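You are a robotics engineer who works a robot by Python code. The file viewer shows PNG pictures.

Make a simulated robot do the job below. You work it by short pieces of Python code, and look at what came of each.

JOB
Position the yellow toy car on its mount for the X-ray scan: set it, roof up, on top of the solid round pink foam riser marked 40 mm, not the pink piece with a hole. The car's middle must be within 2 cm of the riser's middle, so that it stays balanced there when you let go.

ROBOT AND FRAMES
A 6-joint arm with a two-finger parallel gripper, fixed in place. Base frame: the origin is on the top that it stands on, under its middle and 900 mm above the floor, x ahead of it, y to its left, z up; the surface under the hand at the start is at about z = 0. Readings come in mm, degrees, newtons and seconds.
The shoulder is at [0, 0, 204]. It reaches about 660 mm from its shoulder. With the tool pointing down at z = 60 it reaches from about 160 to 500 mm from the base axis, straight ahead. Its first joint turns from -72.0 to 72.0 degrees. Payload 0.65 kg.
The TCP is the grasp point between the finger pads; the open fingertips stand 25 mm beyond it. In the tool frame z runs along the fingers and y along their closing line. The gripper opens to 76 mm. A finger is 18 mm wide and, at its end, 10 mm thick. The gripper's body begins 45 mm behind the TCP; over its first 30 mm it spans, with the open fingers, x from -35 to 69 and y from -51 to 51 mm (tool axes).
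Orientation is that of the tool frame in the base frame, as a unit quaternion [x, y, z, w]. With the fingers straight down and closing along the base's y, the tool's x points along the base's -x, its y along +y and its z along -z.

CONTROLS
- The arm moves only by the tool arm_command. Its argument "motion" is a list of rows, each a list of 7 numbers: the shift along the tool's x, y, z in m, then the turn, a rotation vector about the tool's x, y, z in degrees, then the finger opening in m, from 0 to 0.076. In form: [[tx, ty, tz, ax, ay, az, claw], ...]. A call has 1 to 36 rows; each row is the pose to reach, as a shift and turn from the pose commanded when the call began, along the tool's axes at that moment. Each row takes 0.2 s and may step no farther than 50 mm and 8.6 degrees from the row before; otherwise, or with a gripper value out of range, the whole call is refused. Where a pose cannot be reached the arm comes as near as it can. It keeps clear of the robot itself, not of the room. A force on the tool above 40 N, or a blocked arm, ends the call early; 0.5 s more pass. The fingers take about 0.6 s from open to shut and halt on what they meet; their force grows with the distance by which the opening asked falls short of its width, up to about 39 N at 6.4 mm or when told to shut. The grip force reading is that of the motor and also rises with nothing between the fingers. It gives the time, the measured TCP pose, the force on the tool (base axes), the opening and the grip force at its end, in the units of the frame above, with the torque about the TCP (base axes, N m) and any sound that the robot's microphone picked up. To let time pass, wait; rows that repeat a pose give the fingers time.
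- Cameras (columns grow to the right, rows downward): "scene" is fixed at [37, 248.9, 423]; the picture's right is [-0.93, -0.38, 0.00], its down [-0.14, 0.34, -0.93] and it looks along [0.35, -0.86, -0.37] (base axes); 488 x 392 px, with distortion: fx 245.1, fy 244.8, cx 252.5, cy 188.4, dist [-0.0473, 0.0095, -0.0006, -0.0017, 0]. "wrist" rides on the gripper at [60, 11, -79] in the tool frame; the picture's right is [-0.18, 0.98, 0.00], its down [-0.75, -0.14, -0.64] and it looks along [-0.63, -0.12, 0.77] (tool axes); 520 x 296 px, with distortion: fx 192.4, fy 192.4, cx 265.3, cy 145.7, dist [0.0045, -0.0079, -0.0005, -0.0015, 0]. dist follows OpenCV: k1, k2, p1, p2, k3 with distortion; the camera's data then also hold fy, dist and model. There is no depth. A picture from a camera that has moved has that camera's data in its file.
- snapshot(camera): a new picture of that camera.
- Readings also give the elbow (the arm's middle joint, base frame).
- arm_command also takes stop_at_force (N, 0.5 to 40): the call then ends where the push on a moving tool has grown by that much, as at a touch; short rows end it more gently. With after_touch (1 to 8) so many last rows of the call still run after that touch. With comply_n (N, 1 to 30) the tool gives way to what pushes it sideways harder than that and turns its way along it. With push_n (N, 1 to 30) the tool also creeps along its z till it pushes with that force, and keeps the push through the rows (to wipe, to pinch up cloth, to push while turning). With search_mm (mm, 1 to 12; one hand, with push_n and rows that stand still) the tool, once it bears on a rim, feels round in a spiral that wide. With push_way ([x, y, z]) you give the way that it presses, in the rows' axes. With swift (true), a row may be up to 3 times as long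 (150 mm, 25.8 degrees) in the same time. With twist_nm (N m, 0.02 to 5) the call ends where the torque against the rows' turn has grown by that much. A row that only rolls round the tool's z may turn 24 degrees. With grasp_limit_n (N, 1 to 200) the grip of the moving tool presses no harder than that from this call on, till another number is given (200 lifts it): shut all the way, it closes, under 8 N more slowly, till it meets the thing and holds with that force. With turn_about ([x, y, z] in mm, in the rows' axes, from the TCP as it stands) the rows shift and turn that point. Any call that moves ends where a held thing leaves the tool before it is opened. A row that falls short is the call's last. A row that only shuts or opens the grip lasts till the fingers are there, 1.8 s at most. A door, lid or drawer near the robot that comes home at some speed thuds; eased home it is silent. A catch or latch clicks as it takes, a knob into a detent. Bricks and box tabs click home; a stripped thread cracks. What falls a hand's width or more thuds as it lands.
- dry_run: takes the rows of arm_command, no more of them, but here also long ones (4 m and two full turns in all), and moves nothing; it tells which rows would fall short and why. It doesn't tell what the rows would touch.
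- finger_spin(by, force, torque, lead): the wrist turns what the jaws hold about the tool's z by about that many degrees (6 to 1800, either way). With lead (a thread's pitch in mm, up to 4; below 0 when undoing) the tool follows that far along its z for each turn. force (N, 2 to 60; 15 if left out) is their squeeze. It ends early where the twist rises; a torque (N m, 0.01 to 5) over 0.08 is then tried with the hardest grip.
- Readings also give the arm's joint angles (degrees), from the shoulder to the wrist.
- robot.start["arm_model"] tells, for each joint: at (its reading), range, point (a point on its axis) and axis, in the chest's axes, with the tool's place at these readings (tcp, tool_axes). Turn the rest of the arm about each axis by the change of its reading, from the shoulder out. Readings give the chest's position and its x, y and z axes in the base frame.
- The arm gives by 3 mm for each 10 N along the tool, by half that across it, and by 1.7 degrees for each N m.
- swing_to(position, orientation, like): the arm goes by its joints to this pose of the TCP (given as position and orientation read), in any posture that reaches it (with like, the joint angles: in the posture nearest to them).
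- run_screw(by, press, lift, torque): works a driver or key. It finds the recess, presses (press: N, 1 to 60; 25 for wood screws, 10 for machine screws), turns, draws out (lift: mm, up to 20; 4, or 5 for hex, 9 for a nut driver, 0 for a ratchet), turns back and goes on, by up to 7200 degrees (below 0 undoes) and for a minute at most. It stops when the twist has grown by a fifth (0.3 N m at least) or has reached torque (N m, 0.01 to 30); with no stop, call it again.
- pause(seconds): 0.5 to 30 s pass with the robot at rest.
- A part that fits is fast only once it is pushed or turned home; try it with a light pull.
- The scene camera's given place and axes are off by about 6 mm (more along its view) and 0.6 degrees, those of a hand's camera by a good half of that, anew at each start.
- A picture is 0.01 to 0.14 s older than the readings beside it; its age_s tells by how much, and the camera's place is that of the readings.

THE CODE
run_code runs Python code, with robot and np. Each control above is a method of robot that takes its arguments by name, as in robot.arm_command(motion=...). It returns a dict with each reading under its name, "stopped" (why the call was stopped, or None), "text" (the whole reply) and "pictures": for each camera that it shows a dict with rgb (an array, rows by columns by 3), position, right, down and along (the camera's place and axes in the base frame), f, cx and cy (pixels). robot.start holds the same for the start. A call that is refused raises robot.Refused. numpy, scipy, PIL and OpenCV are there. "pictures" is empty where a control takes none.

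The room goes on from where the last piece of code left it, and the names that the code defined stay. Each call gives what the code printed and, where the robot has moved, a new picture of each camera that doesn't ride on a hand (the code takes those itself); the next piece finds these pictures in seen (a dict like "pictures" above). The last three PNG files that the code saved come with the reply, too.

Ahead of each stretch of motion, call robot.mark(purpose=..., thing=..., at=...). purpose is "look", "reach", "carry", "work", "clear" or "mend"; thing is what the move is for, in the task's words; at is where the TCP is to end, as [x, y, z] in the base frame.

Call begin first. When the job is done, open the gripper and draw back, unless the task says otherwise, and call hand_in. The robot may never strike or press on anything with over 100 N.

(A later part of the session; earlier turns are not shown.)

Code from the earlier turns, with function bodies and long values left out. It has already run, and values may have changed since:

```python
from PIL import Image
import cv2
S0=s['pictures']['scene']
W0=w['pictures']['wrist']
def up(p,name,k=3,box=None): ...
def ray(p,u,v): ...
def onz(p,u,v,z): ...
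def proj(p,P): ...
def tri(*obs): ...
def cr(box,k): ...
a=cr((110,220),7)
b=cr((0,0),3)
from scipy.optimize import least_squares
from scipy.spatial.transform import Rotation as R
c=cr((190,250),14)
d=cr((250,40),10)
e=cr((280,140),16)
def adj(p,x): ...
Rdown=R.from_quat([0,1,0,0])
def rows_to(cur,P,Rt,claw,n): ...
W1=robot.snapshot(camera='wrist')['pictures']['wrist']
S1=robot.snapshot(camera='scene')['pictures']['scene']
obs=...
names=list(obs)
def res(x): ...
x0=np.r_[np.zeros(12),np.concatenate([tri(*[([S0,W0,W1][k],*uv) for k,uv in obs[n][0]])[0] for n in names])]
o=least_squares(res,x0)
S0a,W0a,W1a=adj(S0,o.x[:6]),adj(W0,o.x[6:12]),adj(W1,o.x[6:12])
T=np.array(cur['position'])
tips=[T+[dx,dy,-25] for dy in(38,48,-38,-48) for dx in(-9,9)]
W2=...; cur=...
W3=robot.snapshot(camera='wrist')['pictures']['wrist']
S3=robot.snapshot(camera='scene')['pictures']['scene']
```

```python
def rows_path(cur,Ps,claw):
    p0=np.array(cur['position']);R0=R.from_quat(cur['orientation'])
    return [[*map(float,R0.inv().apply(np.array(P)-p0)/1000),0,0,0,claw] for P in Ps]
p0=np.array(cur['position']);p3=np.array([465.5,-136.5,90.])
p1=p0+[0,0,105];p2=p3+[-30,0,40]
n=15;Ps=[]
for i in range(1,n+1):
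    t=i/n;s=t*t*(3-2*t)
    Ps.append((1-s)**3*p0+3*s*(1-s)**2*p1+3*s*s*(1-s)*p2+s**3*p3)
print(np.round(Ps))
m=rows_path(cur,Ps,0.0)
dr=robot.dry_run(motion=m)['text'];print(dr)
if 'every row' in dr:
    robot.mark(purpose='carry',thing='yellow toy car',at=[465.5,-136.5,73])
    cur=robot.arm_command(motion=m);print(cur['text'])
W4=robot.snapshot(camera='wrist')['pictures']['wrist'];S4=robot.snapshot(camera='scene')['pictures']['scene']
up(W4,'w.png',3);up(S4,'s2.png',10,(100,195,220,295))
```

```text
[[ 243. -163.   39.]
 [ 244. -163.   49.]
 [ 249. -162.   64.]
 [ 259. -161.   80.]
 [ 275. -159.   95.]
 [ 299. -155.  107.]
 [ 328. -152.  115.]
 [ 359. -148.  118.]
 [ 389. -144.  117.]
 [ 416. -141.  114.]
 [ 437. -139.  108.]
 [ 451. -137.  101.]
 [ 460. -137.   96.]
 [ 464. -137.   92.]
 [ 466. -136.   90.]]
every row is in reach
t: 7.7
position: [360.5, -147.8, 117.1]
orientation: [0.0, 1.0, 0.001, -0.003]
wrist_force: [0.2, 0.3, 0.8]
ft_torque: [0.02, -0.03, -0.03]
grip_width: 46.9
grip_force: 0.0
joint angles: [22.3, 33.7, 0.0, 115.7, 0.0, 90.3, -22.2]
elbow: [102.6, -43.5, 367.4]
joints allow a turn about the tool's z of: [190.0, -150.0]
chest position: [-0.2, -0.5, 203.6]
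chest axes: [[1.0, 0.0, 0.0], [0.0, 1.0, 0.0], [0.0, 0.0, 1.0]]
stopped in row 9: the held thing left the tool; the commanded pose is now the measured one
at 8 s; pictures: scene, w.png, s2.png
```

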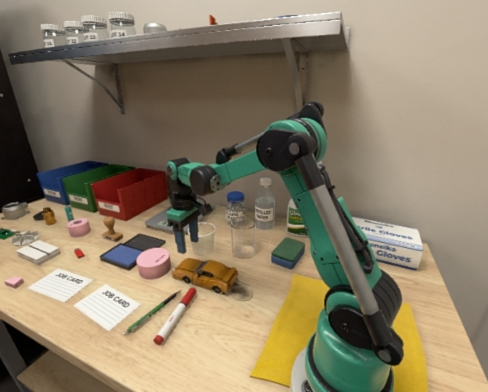

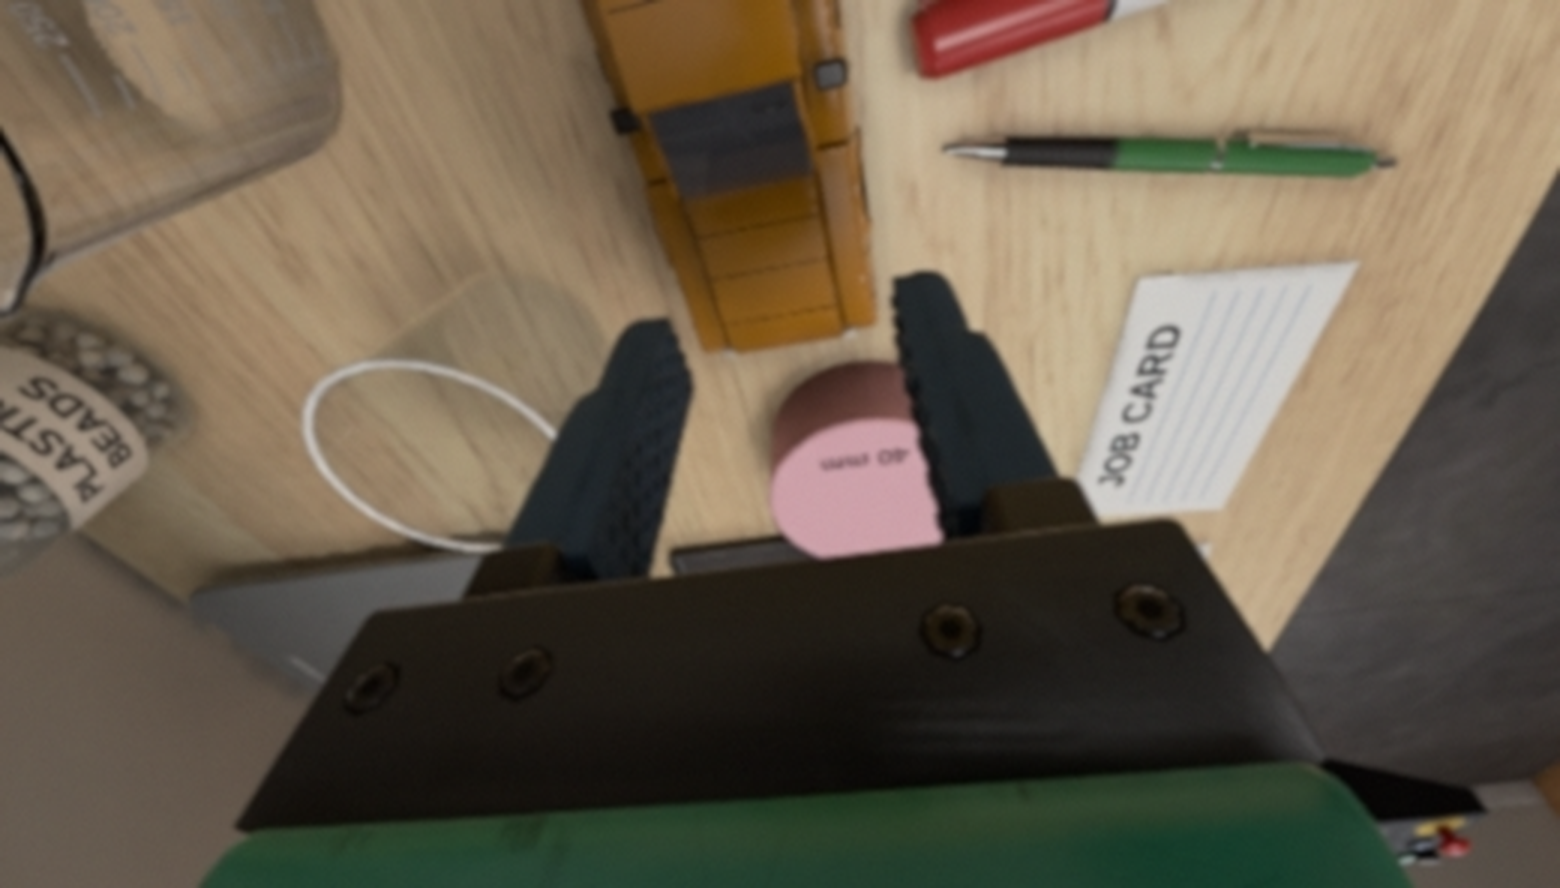

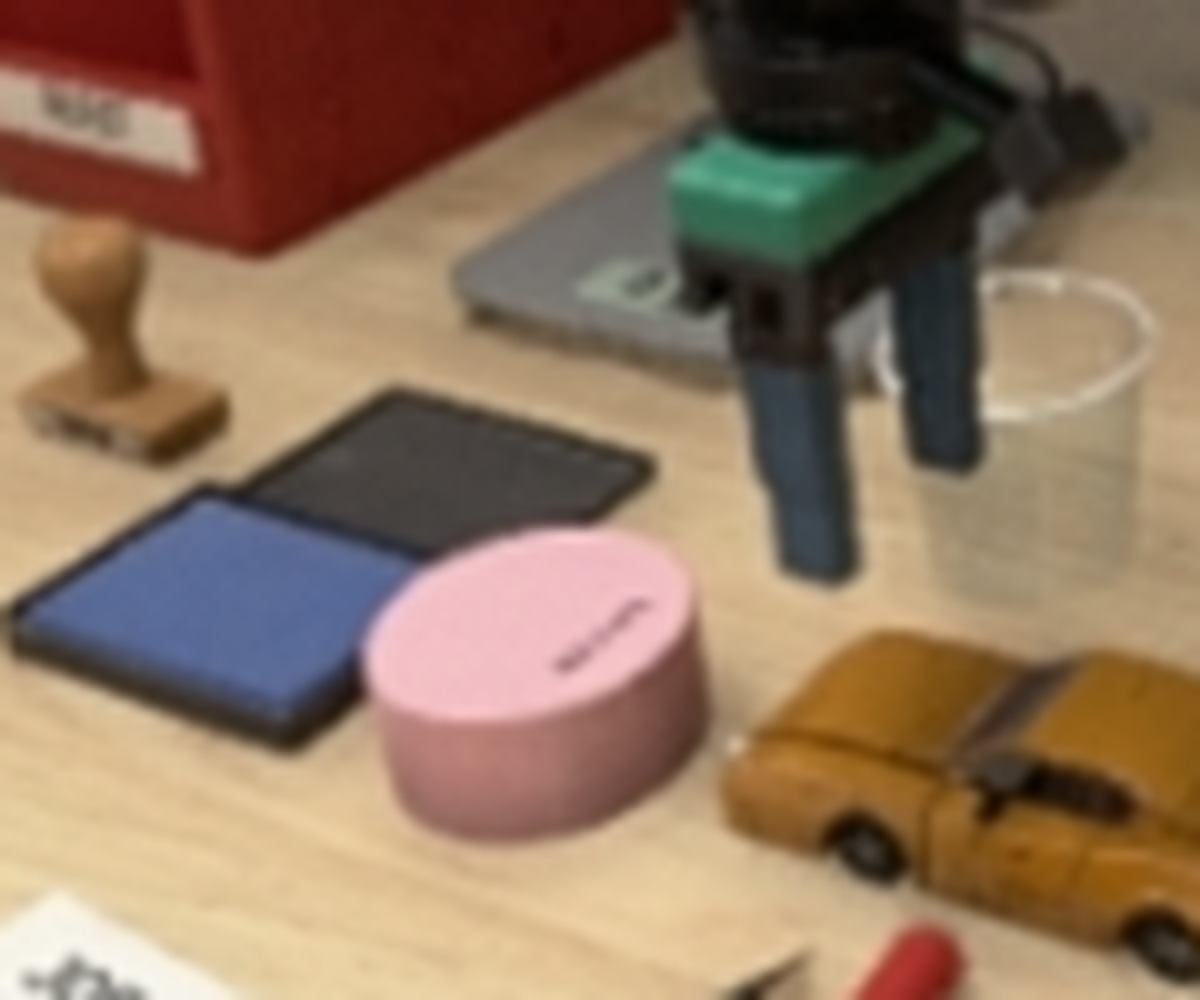

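```python
W5=robot.snapshot(camera='wrist')['pictures']['wrist'];r=robot.snapshot(camera='scene');S5=r['pictures']['scene'];print(r['text'])
up(S5,'s2.png',12,(160,240,280,320));up(W5,'w.png',3);up(S5,'s.png',3)
```

```text
taken
at 10 s; pictures: s2.png, w.png, s.png
```

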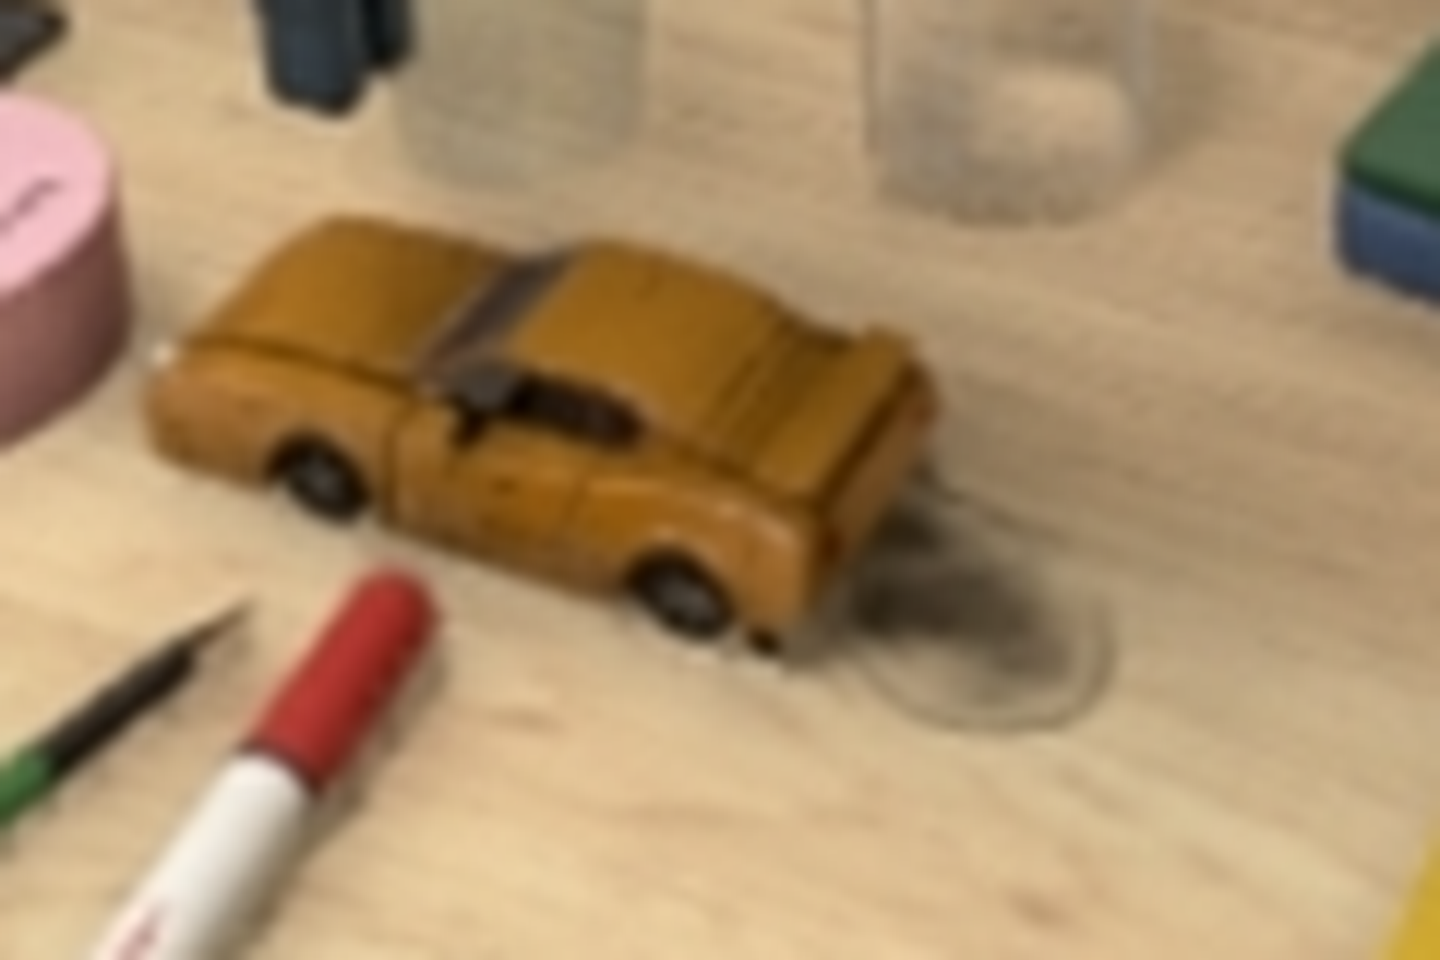

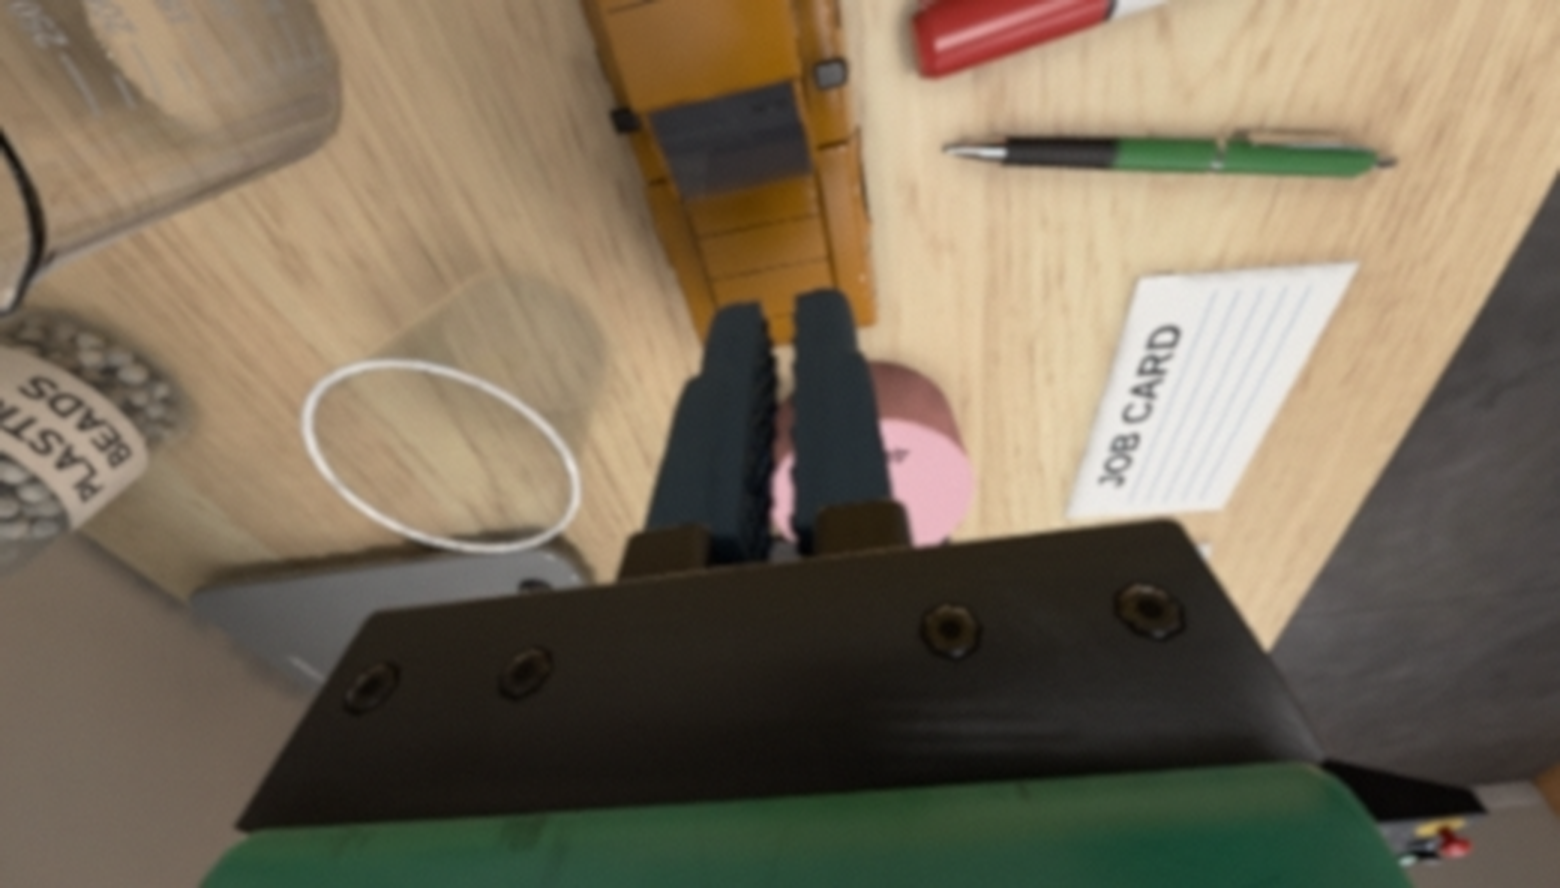

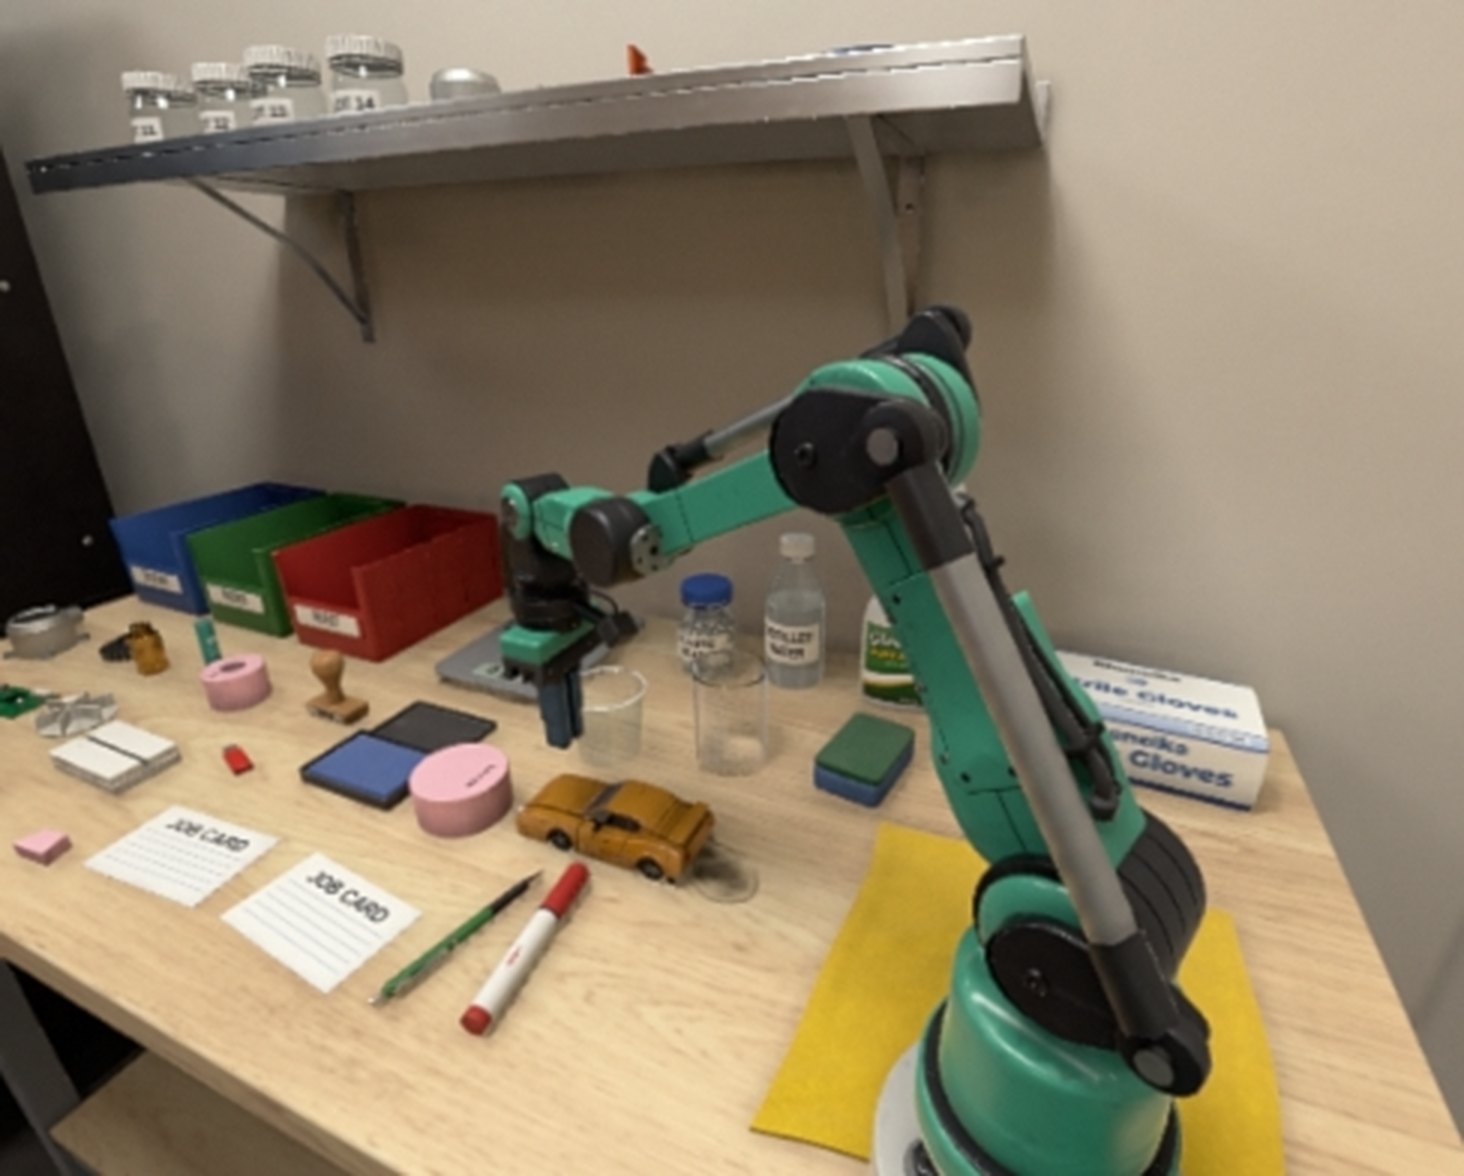

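```python
h=cr((160,240),12)
obs2=dict(obs)
obs2.update({'mirL2':([(0,h(470,420)),(3,b(830,73))],29.3),'mirR2':([(3,b(624,120))],29.3),
'wsL2':([(0,h(492,350)),(3,b(793,81))],None),'wsR2':([(0,h(587,245)),(3,b(647,113))],None),
'pen':([(0,h(250,603)),(3,b(942,149)),(2,b(1000,453))],None),
'card':([(0,b(420,912)),(3,b(1140,277))],0.5),'card2':([(0,b(329,992)),(3,b(1359,261))],0.5),'card3':([(0,b(316,851)),(3,b(1067,517))],0.5),
'FL2':([(3,b(875,323))],22),'FR2':([(3,b(703,352))],22)})
obs2['FL']=(obs['FL'][0],22);obs2['FR']=(obs['FR'][0],22)
names=list(obs2);raw=[S0,W0,W1,W5]
def res(x):
    cams=[adj(S0,x[:6])]+[adj(w_,x[6:12]) for w_ in raw[1:]]; r=list(x[:3]/5)+list(x[3:6]/.5)+list(x[6:9]/2.5)+list(x[9:12]/.35)
    for i,n in enumerate(names):
        P=x[12+3*i:15+3*i]
        for k,uv in obs2[n][0]: r+=list((proj(cams[k],P)[0]-uv)/.6)
        if obs2[n][1] is not None:r.append((P[2]-obs2[n][1]))
    return r
x0=np.r_[np.zeros(12),np.concatenate([onz(raw[obs2[n][0][0][0]],*obs2[n][0][0][1],obs2[n][1] or 20) for n in names])]
o=least_squares(res,x0);print(o.cost,o.x[:12].round(2))
for i,n in enumerate(names):print(n,o.x[12+3*i:15+3*i].round(1))
Sa,W0a,W5a=adj(S0,o.x[:6]),adj(W0,o.x[6:12]),adj(W5,o.x[6:12])
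for uv in [(912,20),(920,72)]:print('cap',onz(W5a,*b(*uv),9).round(1))
for uv in [(578,480),(550,420),(480,378),(400,362),(305,420),(480,550)]:print('cup',onz(W5a,*b(*uv),72).round(1))
def circ(P):
    P=np.array(P)[:,:2];s=np.linalg.lstsq(np.c_[2*P,np.ones(len(P))],(P**2).sum(1),rcond=None)[0];return s[:2].round(1),np.sqrt(s[2]+s[:2]@s[:2]).round(1)
print(circ([onz(W5a,*b(*uv),40) for uv in [(773,495),(790,452),(830,427),(880,418),(930,428),(962,455),(974,492),(955,532),(820,557),(785,532)]]))
k4=cr((100,195),10)
print(circ([onz(Sa,*k4(*uv),40) for uv in [(365,660),(410,578),(490,537),(580,525),(660,545),(695,595),(650,670),(570,710),(480,722),(400,705)]]))
W2a=adj(W2,o.x[6:12])
print('mirrors at grasp',onz(W2a,*b(939,390),29.3),onz(W2a,*b(648,434),29.3))
W3a=adj(W3,o.x[6:12])
print('mirrors gripped',onz(W3a,*b(936,392),29.3),onz(W3a,*b(644,435),29.3))
```

```text
11.010494863849647 [-0.69 -4.25  3.94 -0.37  0.03 -0.03  0.17  1.06 -1.4  -0.05 -0.13  0.04]
riser [ 463.1 -136.8   39.4]
c1 [ 126.9 -253.7    1.1]
c2 [132.7  12.9   0.8]
spot [ 381.4 -168.8   -0.5]
mirL [ 245.6 -138.4   28.4]
mirR [ 245.6 -191.8   28.1]
wsL [ 243.4 -147.5   43.6]
wsR [ 242.6 -180.8   45.4]
FL [ 318.3 -134.9   22. ]
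FR [ 318.3 -194.1   21.9]
mend [309.4  22.6   9.8]
mirL2 [ 325.5 -133.7   29.6]
mirR2 [ 326.1 -187.1   29.3]
wsL2 [ 323.9 -142.5   41.5]
wsR2 [ 323.9 -177.5   41.9]
pen [ 355.9 -101.4    1. ]
card [ 4.118e+02 -3.280e+01  4.000e-01]
card2 [418.4  41.5   1.1]
card3 [537.  -45.3   1.1]
FL2 [ 400.2 -129.2   22. ]
FR2 [ 400.5 -189.3   22. ]
cap [ 320.7 -110.2    9. ]
cap [ 332.8 -108.7    9. ]
cup [ 407.8 -223.4   72. ]
cup [ 385.2 -221.3   72. ]
cup [ 369.2 -232.7   72. ]
cup [ 361.1 -249.8   72. ]
cup [ 373.  -286.7   72. ]
cup [ 432.3 -269.1   72. ]
(array([ 465.9, -138.7]), np.float64(39.4))
(array([ 464. , -136.8]), np.float64(40.9))
mirrors at grasp [ 246.81363635 -137.97501158   29.3       ] [ 246.96301271 -192.50776053   29.3       ]
mirrors gripped [ 247.07954098 -138.40922339   29.3       ] [ 246.96806085 -193.15756962   29.3       ]
at 10 s; pictures: none, as the robot has not moved
```

```python
robot.mark(purpose='mend',thing='yellow toy car',at=[321,-158.3,31])
cur=robot.arm_command(motion=rows_to(cur,(321,-158.3,78),Rdown,.074,7),grasp_limit_n=200);print(cur['text'])
W6=robot.snapshot(camera='wrist')['pictures']['wrist'];W6a=adj(W6,o.x[6:12])
T=np.array(cur['position']);hw=cur['grip_width']/2
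im=cv2.resize(np.asarray(W6['rgb']).astype(np.uint8),None,fx=6,fy=6,interpolation=cv2.INTER_CUBIC)
for z,col in((T[2]-25,(0,255,255)),(12,(0,255,0))):
    for sg in(1,-1):
        q=proj(W6a,[[T[0]+dx,T[1]+sg*dy,z] for dx,dy in((-9,hw),(9,hw),(9,hw+10),(-9,hw+10))])
        cv2.polylines(im,[((q+.5)*6).astype(np.int32)],True,col,1)
Image.fromarray(im[100:1100,900:2400]).save('w.png')
def ony(p,u,v,y):
    o_,d_=ray(p,u,v);return o_+d_*(y-o_[1])/d_[1]
for uv in[(500,568),(335,520),(695,638)]:print(ony(Sa,*h(*uv),-127.5).round(1))
```

```text
t: 11.4
position: [322.6, -158.5, 77.5]
orientation: [0.0, 1.0, 0.001, -0.002]
wrist_force: [0.2, -0.4, -0.2]
ft_torque: [-0.01, 0.0, -0.02]
grip_width: 73.8
grip_force: 0.1
joint angles: [26.2, 32.1, 0.0, 130.3, 0.0, 90.2, -26.1]
elbow: [94.0, -47.5, 373.7]
joints allow a turn about the tool's z of: [190.0, -140.0]
chest position: [-0.2, -0.5, 203.6]
chest axes: [[1.0, 0.0, 0.0], [0.0, 1.0, 0.0], [0.0, 0.0, 1.0]]
[ 316.2 -127.5    1.8]
[ 3.554e+02 -1.275e+02  1.000e-01]
[ 272.5 -127.5    0.3]
at 11 s; pictures: scene, w.png
```

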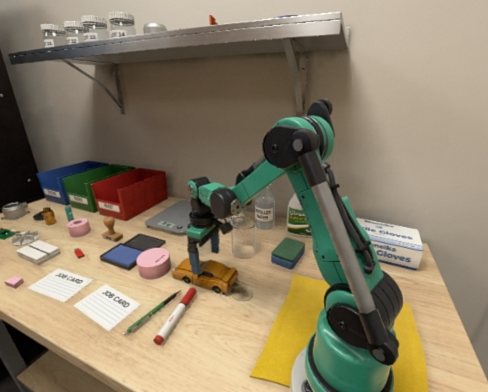

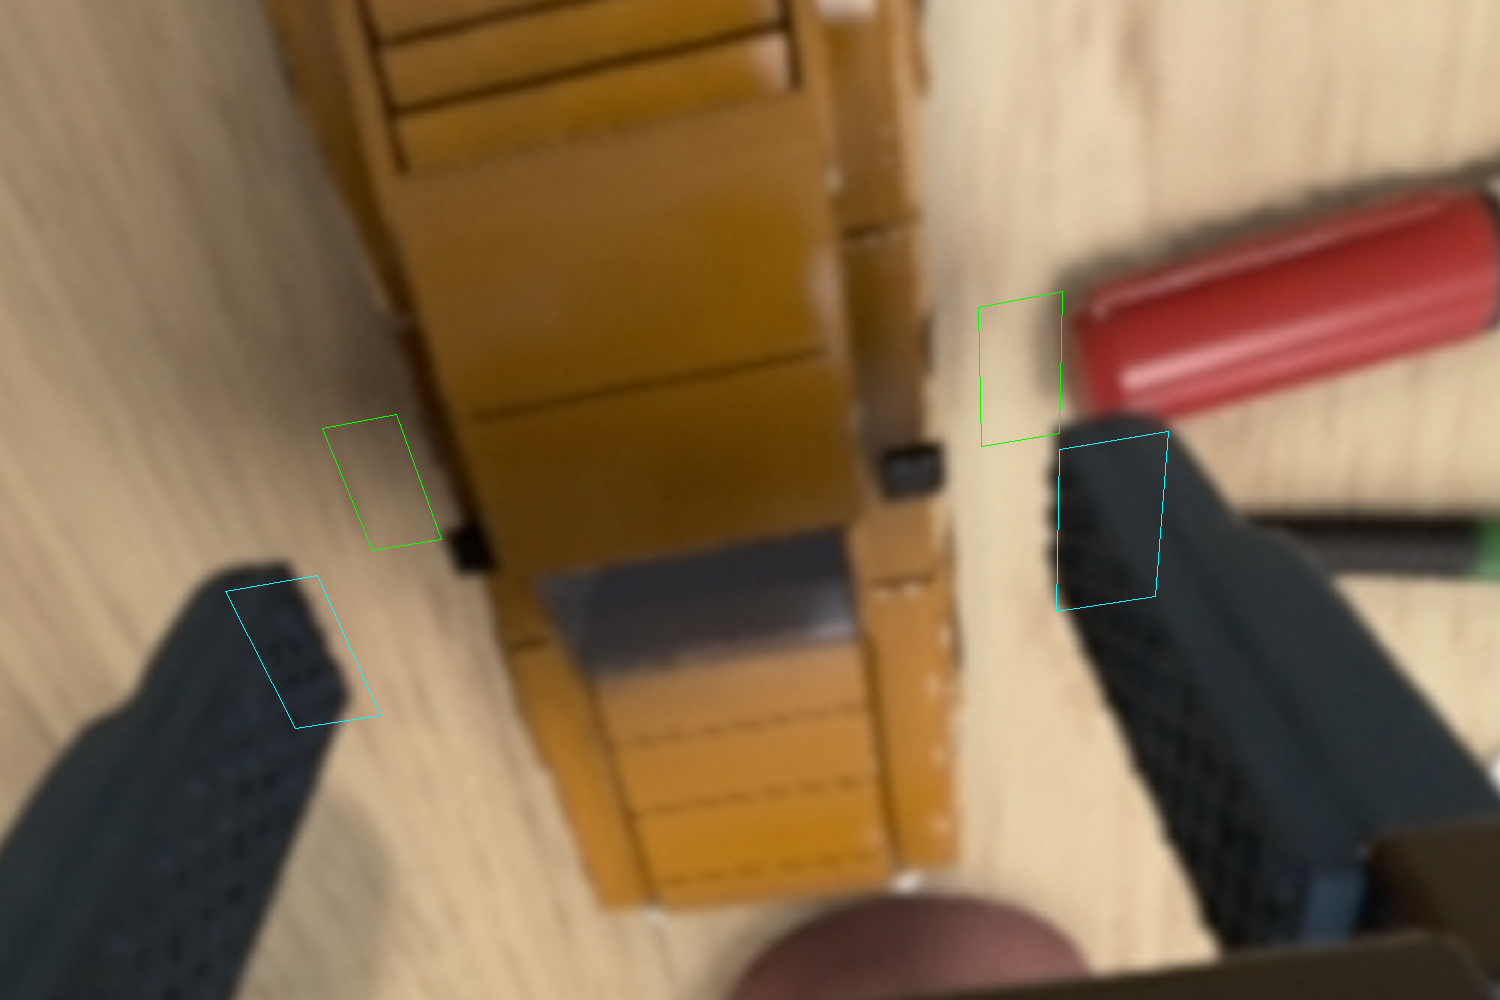

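```python
cur=robot.arm_command(motion=rows_to(cur,(321.5,-158.7,30.5),Rdown,.074,7));print(cur['text'])
if not cur['stopped'] and np.linalg.norm(cur['wrist_force'])<4:
    cur=robot.arm_command(motion=[[0,0,0,0,0,0,0.0]],grasp_limit_n=35)
    print(cur['text'])
W7=robot.snapshot(camera='wrist')['pictures']['wrist'];S7=robot.snapshot(camera='scene')['pictures']['scene']
up(W7,'w.png',3);up(S7,'s2.png',8,(120,200,270,320))
```

```text
t: 13.2
position: [320.8, -159.2, 31.0]
orientation: [0.001, 1.0, -0.001, 0.001]
wrist_force: [-0.8, -0.7, 0.1]
ft_torque: [-0.04, -0.01, -0.02]
grip_width: 73.8
grip_force: 0.1
joint angles: [26.4, 41.7, 0.0, 141.6, 0.0, 89.8, -26.3]
elbow: [119.3, -58.9, 352.2]
joints allow a turn about the tool's z of: [190.0, -140.0]
chest position: [-0.2, -0.5, 203.6]
chest axes: [[1.0, 0.0, 0.0], [0.0, 1.0, 0.0], [0.0, 0.0, 1.0]]
t: 14.1
position: [320.9, -158.9, 30.9]
orientation: [0.001, 1.0, -0.001, 0.001]
wrist_force: [0.3, -0.2, 0.2]
mean force: [0.01, 0.22, 0.17]
ft_torque: [-0.03, 0.0, -0.03]
grip_width: 64.9
grip_force: 34.2
joint angles: [26.3, 41.7, 0.0, 141.6, 0.1, 89.8, -26.3]
elbow: [119.3, -58.9, 352.2]
joints allow a turn about the tool's z of: [190.0, -140.0]
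chest position: [-0.2, -0.5, 203.6]
chest axes: [[1.0, 0.0, 0.0], [0.0, 1.0, 0.0], [0.0, 0.0, 1.0]]
at 14 s; pictures: scene, w.png, s2.png
```

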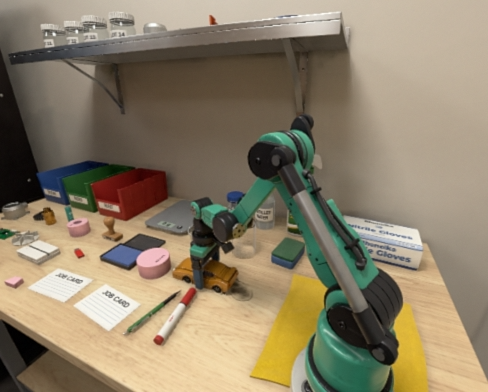

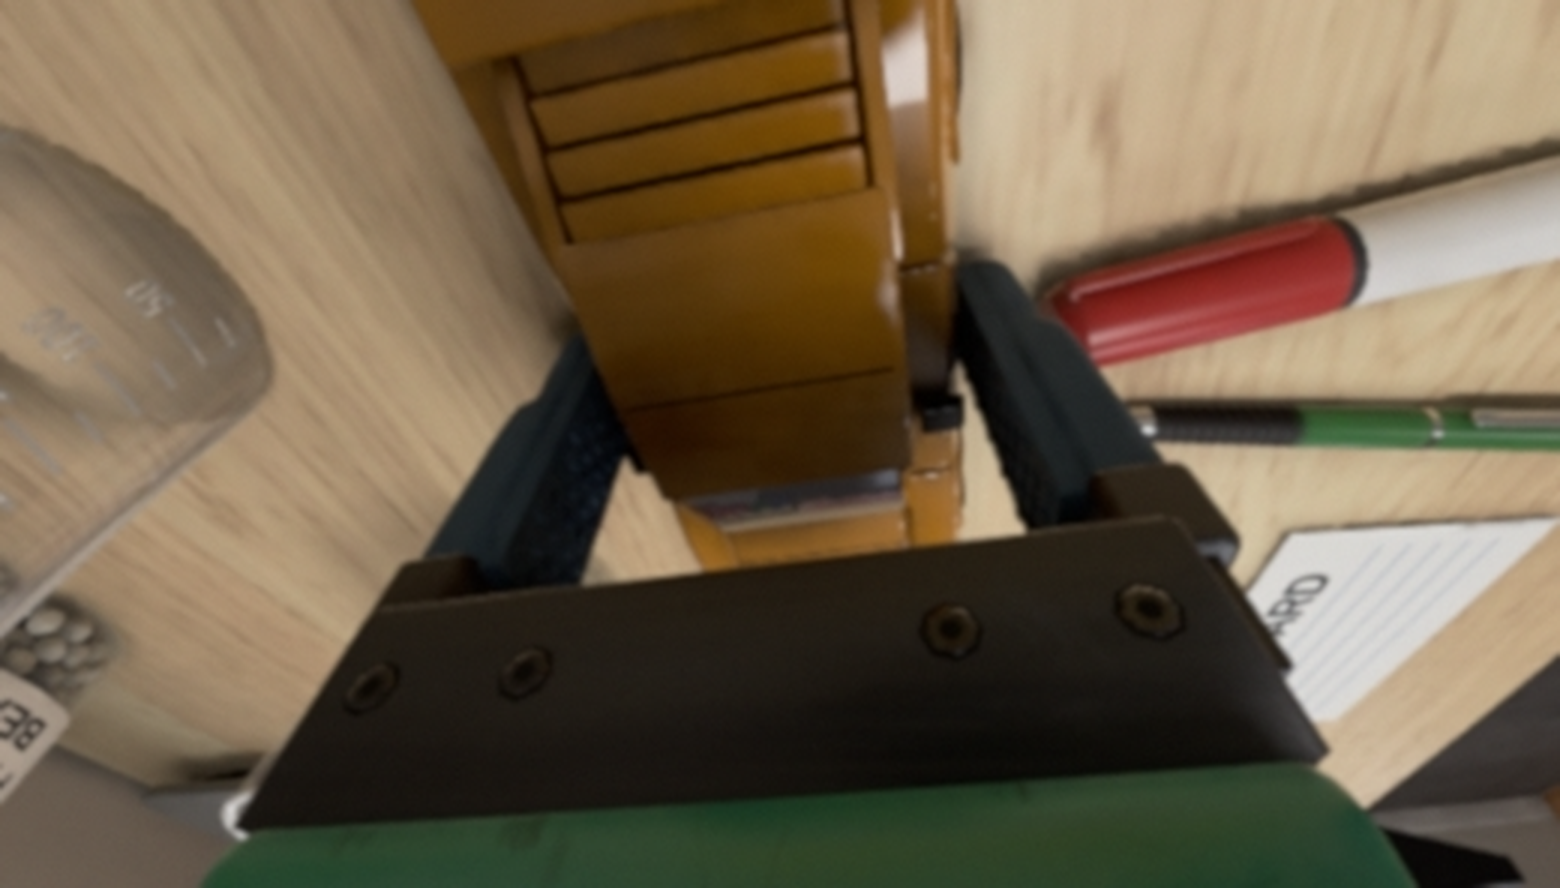

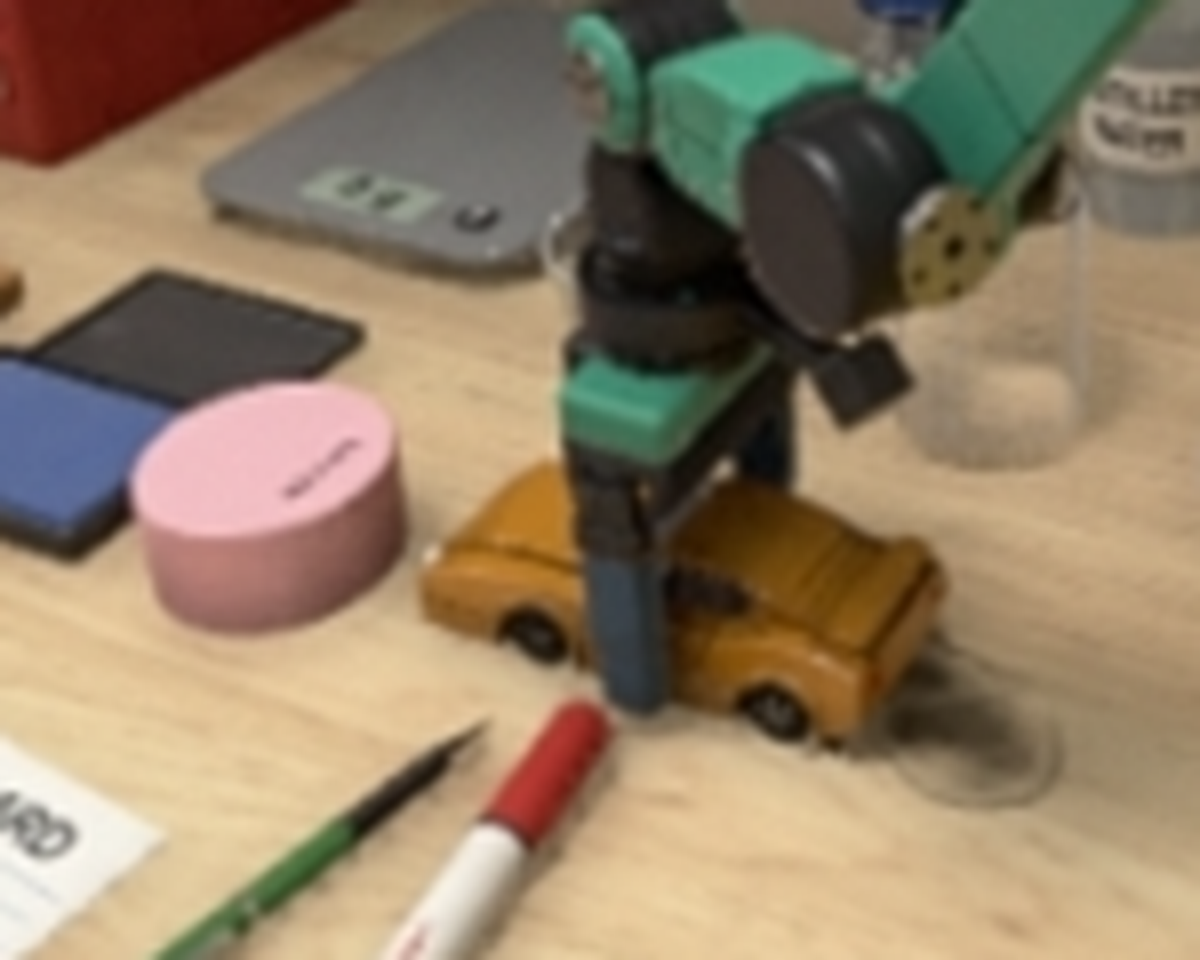

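```python
zg=cur['position'][2]
robot.mark(purpose='carry',thing='yellow toy car',at=[465,-136.5,70])
cur=robot.arm_command(motion=rows_to(cur,(327,-157.5,85),Rdown,0.0,7));print(cur['text'])
W8=robot.snapshot(camera='wrist')['pictures']['wrist'];S8=robot.snapshot(camera='scene')['pictures']['scene']
def creep(A,B):
    ga=cv2.cvtColor(np.asarray(A['rgb']).astype(np.uint8),cv2.COLOR_RGB2GRAY);gb=cv2.cvtColor(np.asarray(B['rgb']).astype(np.uint8),cv2.COLOR_RGB2GRAY)
    m=cv2.matchTemplate(gb[10:170,185:310],ga[25:155,200:295],cv2.TM_CCOEFF_NORMED);_,v,_,l=cv2.minMaxLoc(m);return l[0]-15,l[1]-15,round(v,2)
print(creep(W7,W8))
up(W8,'w.png',3);up(S8,'s2.png',8,(120,200,270,320))
```

```text
t: 15.9
position: [326.4, -157.1, 85.2]
orientation: [0.001, 1.0, -0.001, 0.001]
wrist_force: [0.1, -1.2, -0.6]
ft_torque: [0.02, -0.01, 0.0]
grip_width: 64.8
grip_force: 34.7
joint angles: [25.7, 31.3, 0.0, 128.0, 0.1, 89.8, -25.7]
elbow: [94.2, -44.0, 374.7]
joints allow a turn about the tool's z of: [190.0, -140.0]
chest position: [-0.2, -0.5, 203.6]
chest axes: [[1.0, 0.0, 0.0], [0.0, 1.0, 0.0], [0.0, 0.0, 1.0]]
(0, 0, 1.0)
at 16 s; pictures: scene, w.png, s2.png
```

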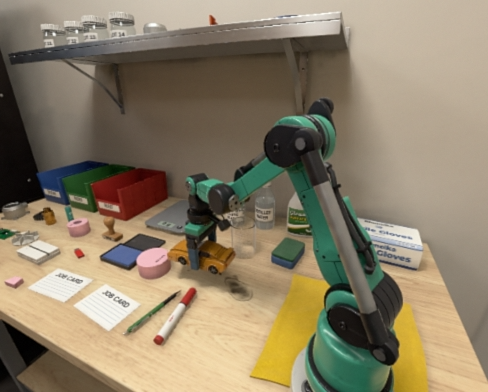

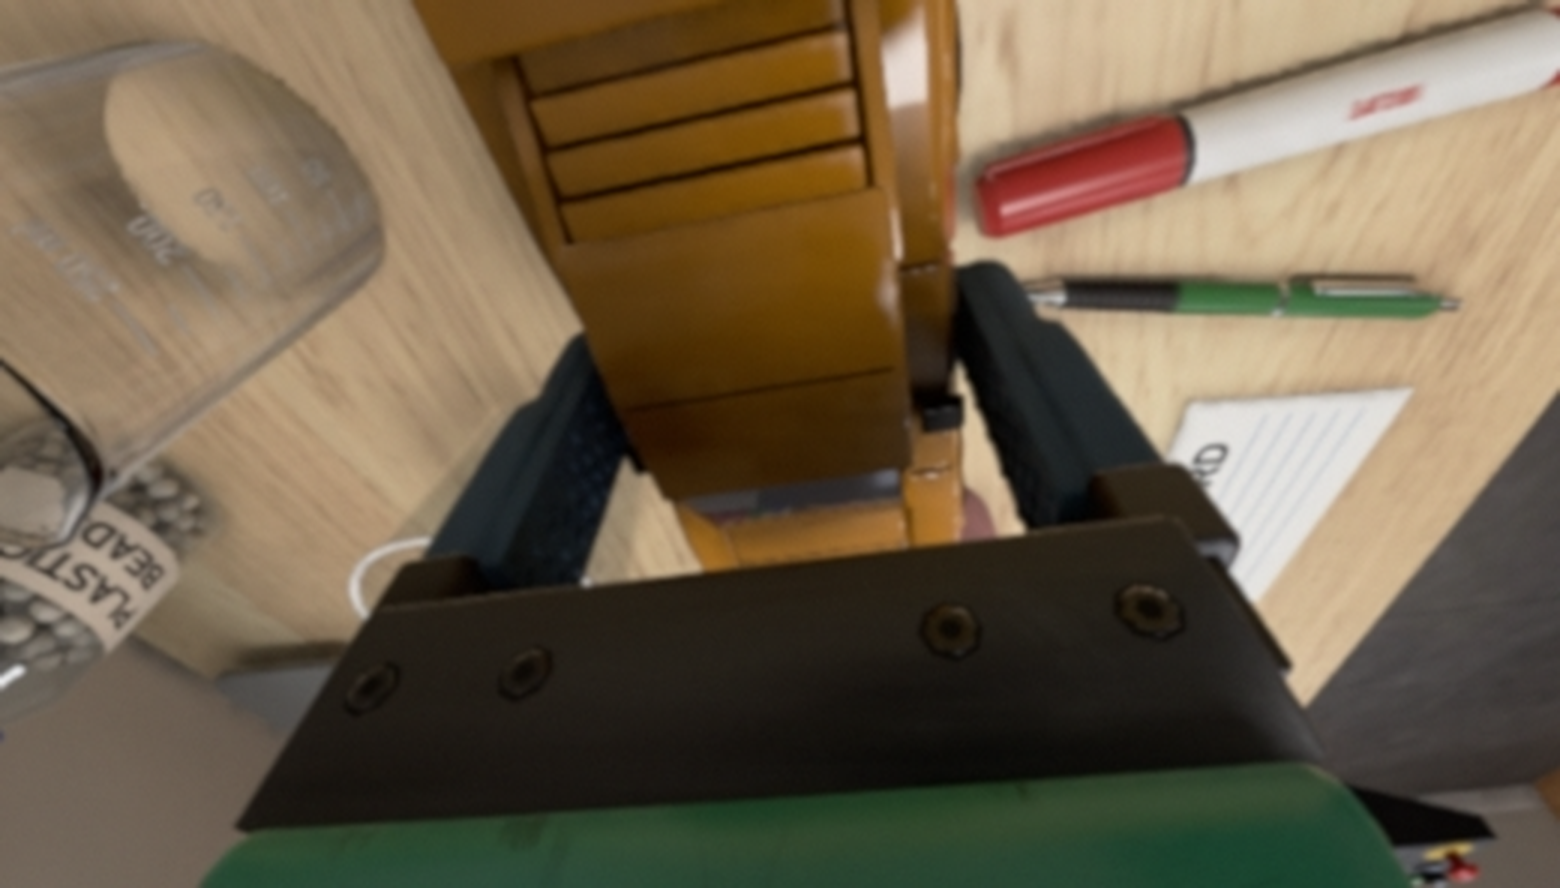

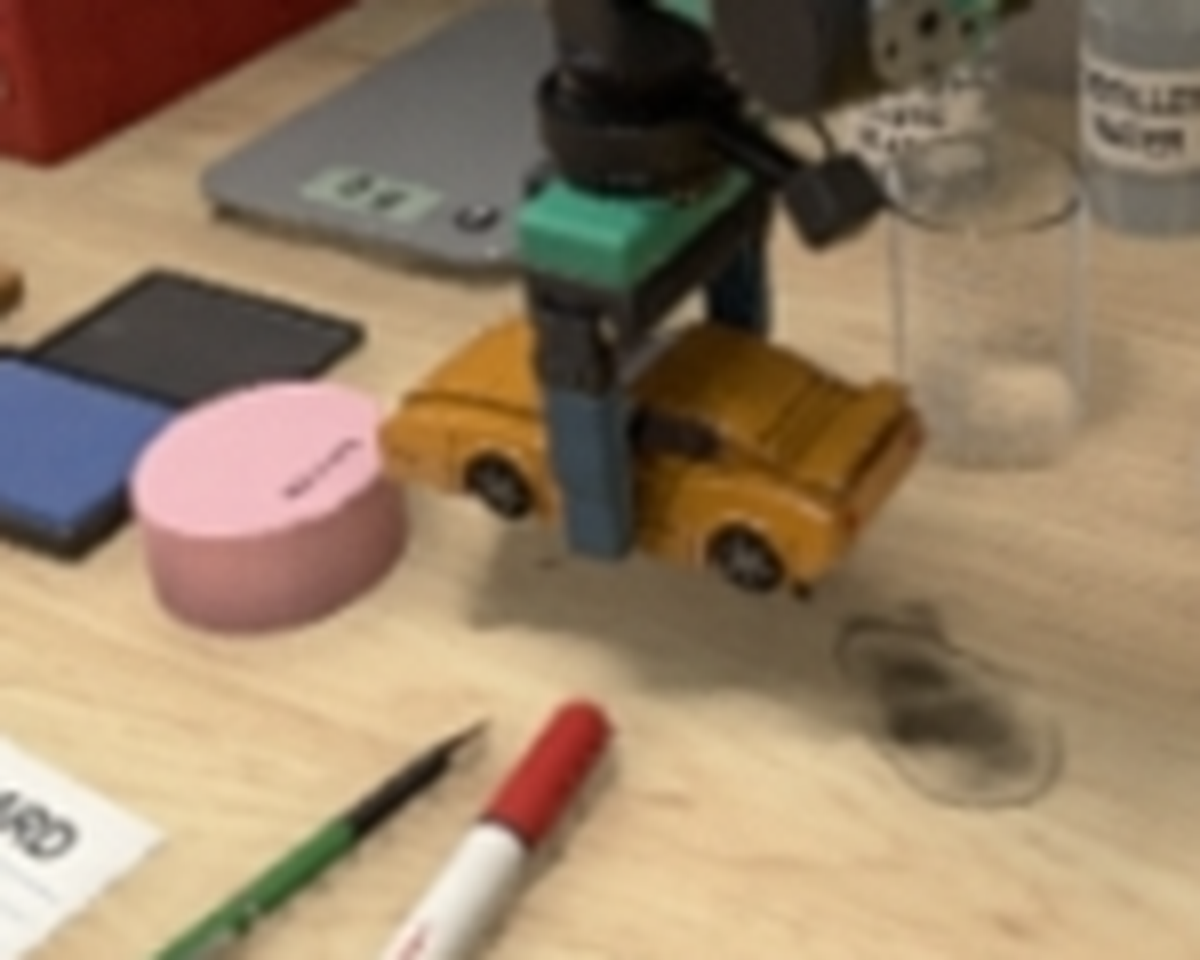

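```python
p0=np.array(cur['position']);p3=np.array([464.5,-136.2,78.])
p1=p0+[40,8,3];p2=p3+[-8,0,12]
n=12;Ps=[]
for i in range(1,n+1):
    t=i/n;s=t*t*(3-2*t)
    Ps.append((1-s)**3*p0+3*s*(1-s)**2*p1+3*s*s*(1-s)*p2+s**3*p3)
cur=robot.arm_command(motion=rows_path(cur,Ps,0.0));print(cur['text'])
W9=robot.snapshot(camera='wrist')['pictures']['wrist'];S9=robot.snapshot(camera='scene')['pictures']['scene']
print(creep(W7,W9))
up(W9,'w.png',3);up(S9,'s2.png',10,(100,195,220,295))
```

```text
t: 18.6
position: [464.4, -135.3, 78.9]
orientation: [0.001, 1.0, -0.001, 0.001]
wrist_force: [0.4, -0.3, -1.3]
ft_torque: [-0.02, -0.03, 0.0]
grip_width: 64.8
grip_force: 34.2
joint angles: [16.2, 68.3, 0.0, 99.7, 0.0, 89.8, -16.1]
elbow: [175.4, -54.0, 280.1]
joints allow a turn about the tool's z of: [180.0, -150.0]
chest position: [-0.2, -0.5, 203.6]
chest axes: [[1.0, 0.0, 0.0], [0.0, 1.0, 0.0], [0.0, 0.0, 1.0]]
(0, 0, 0.97)
at 19 s; pictures: scene, w.png, s2.png
```

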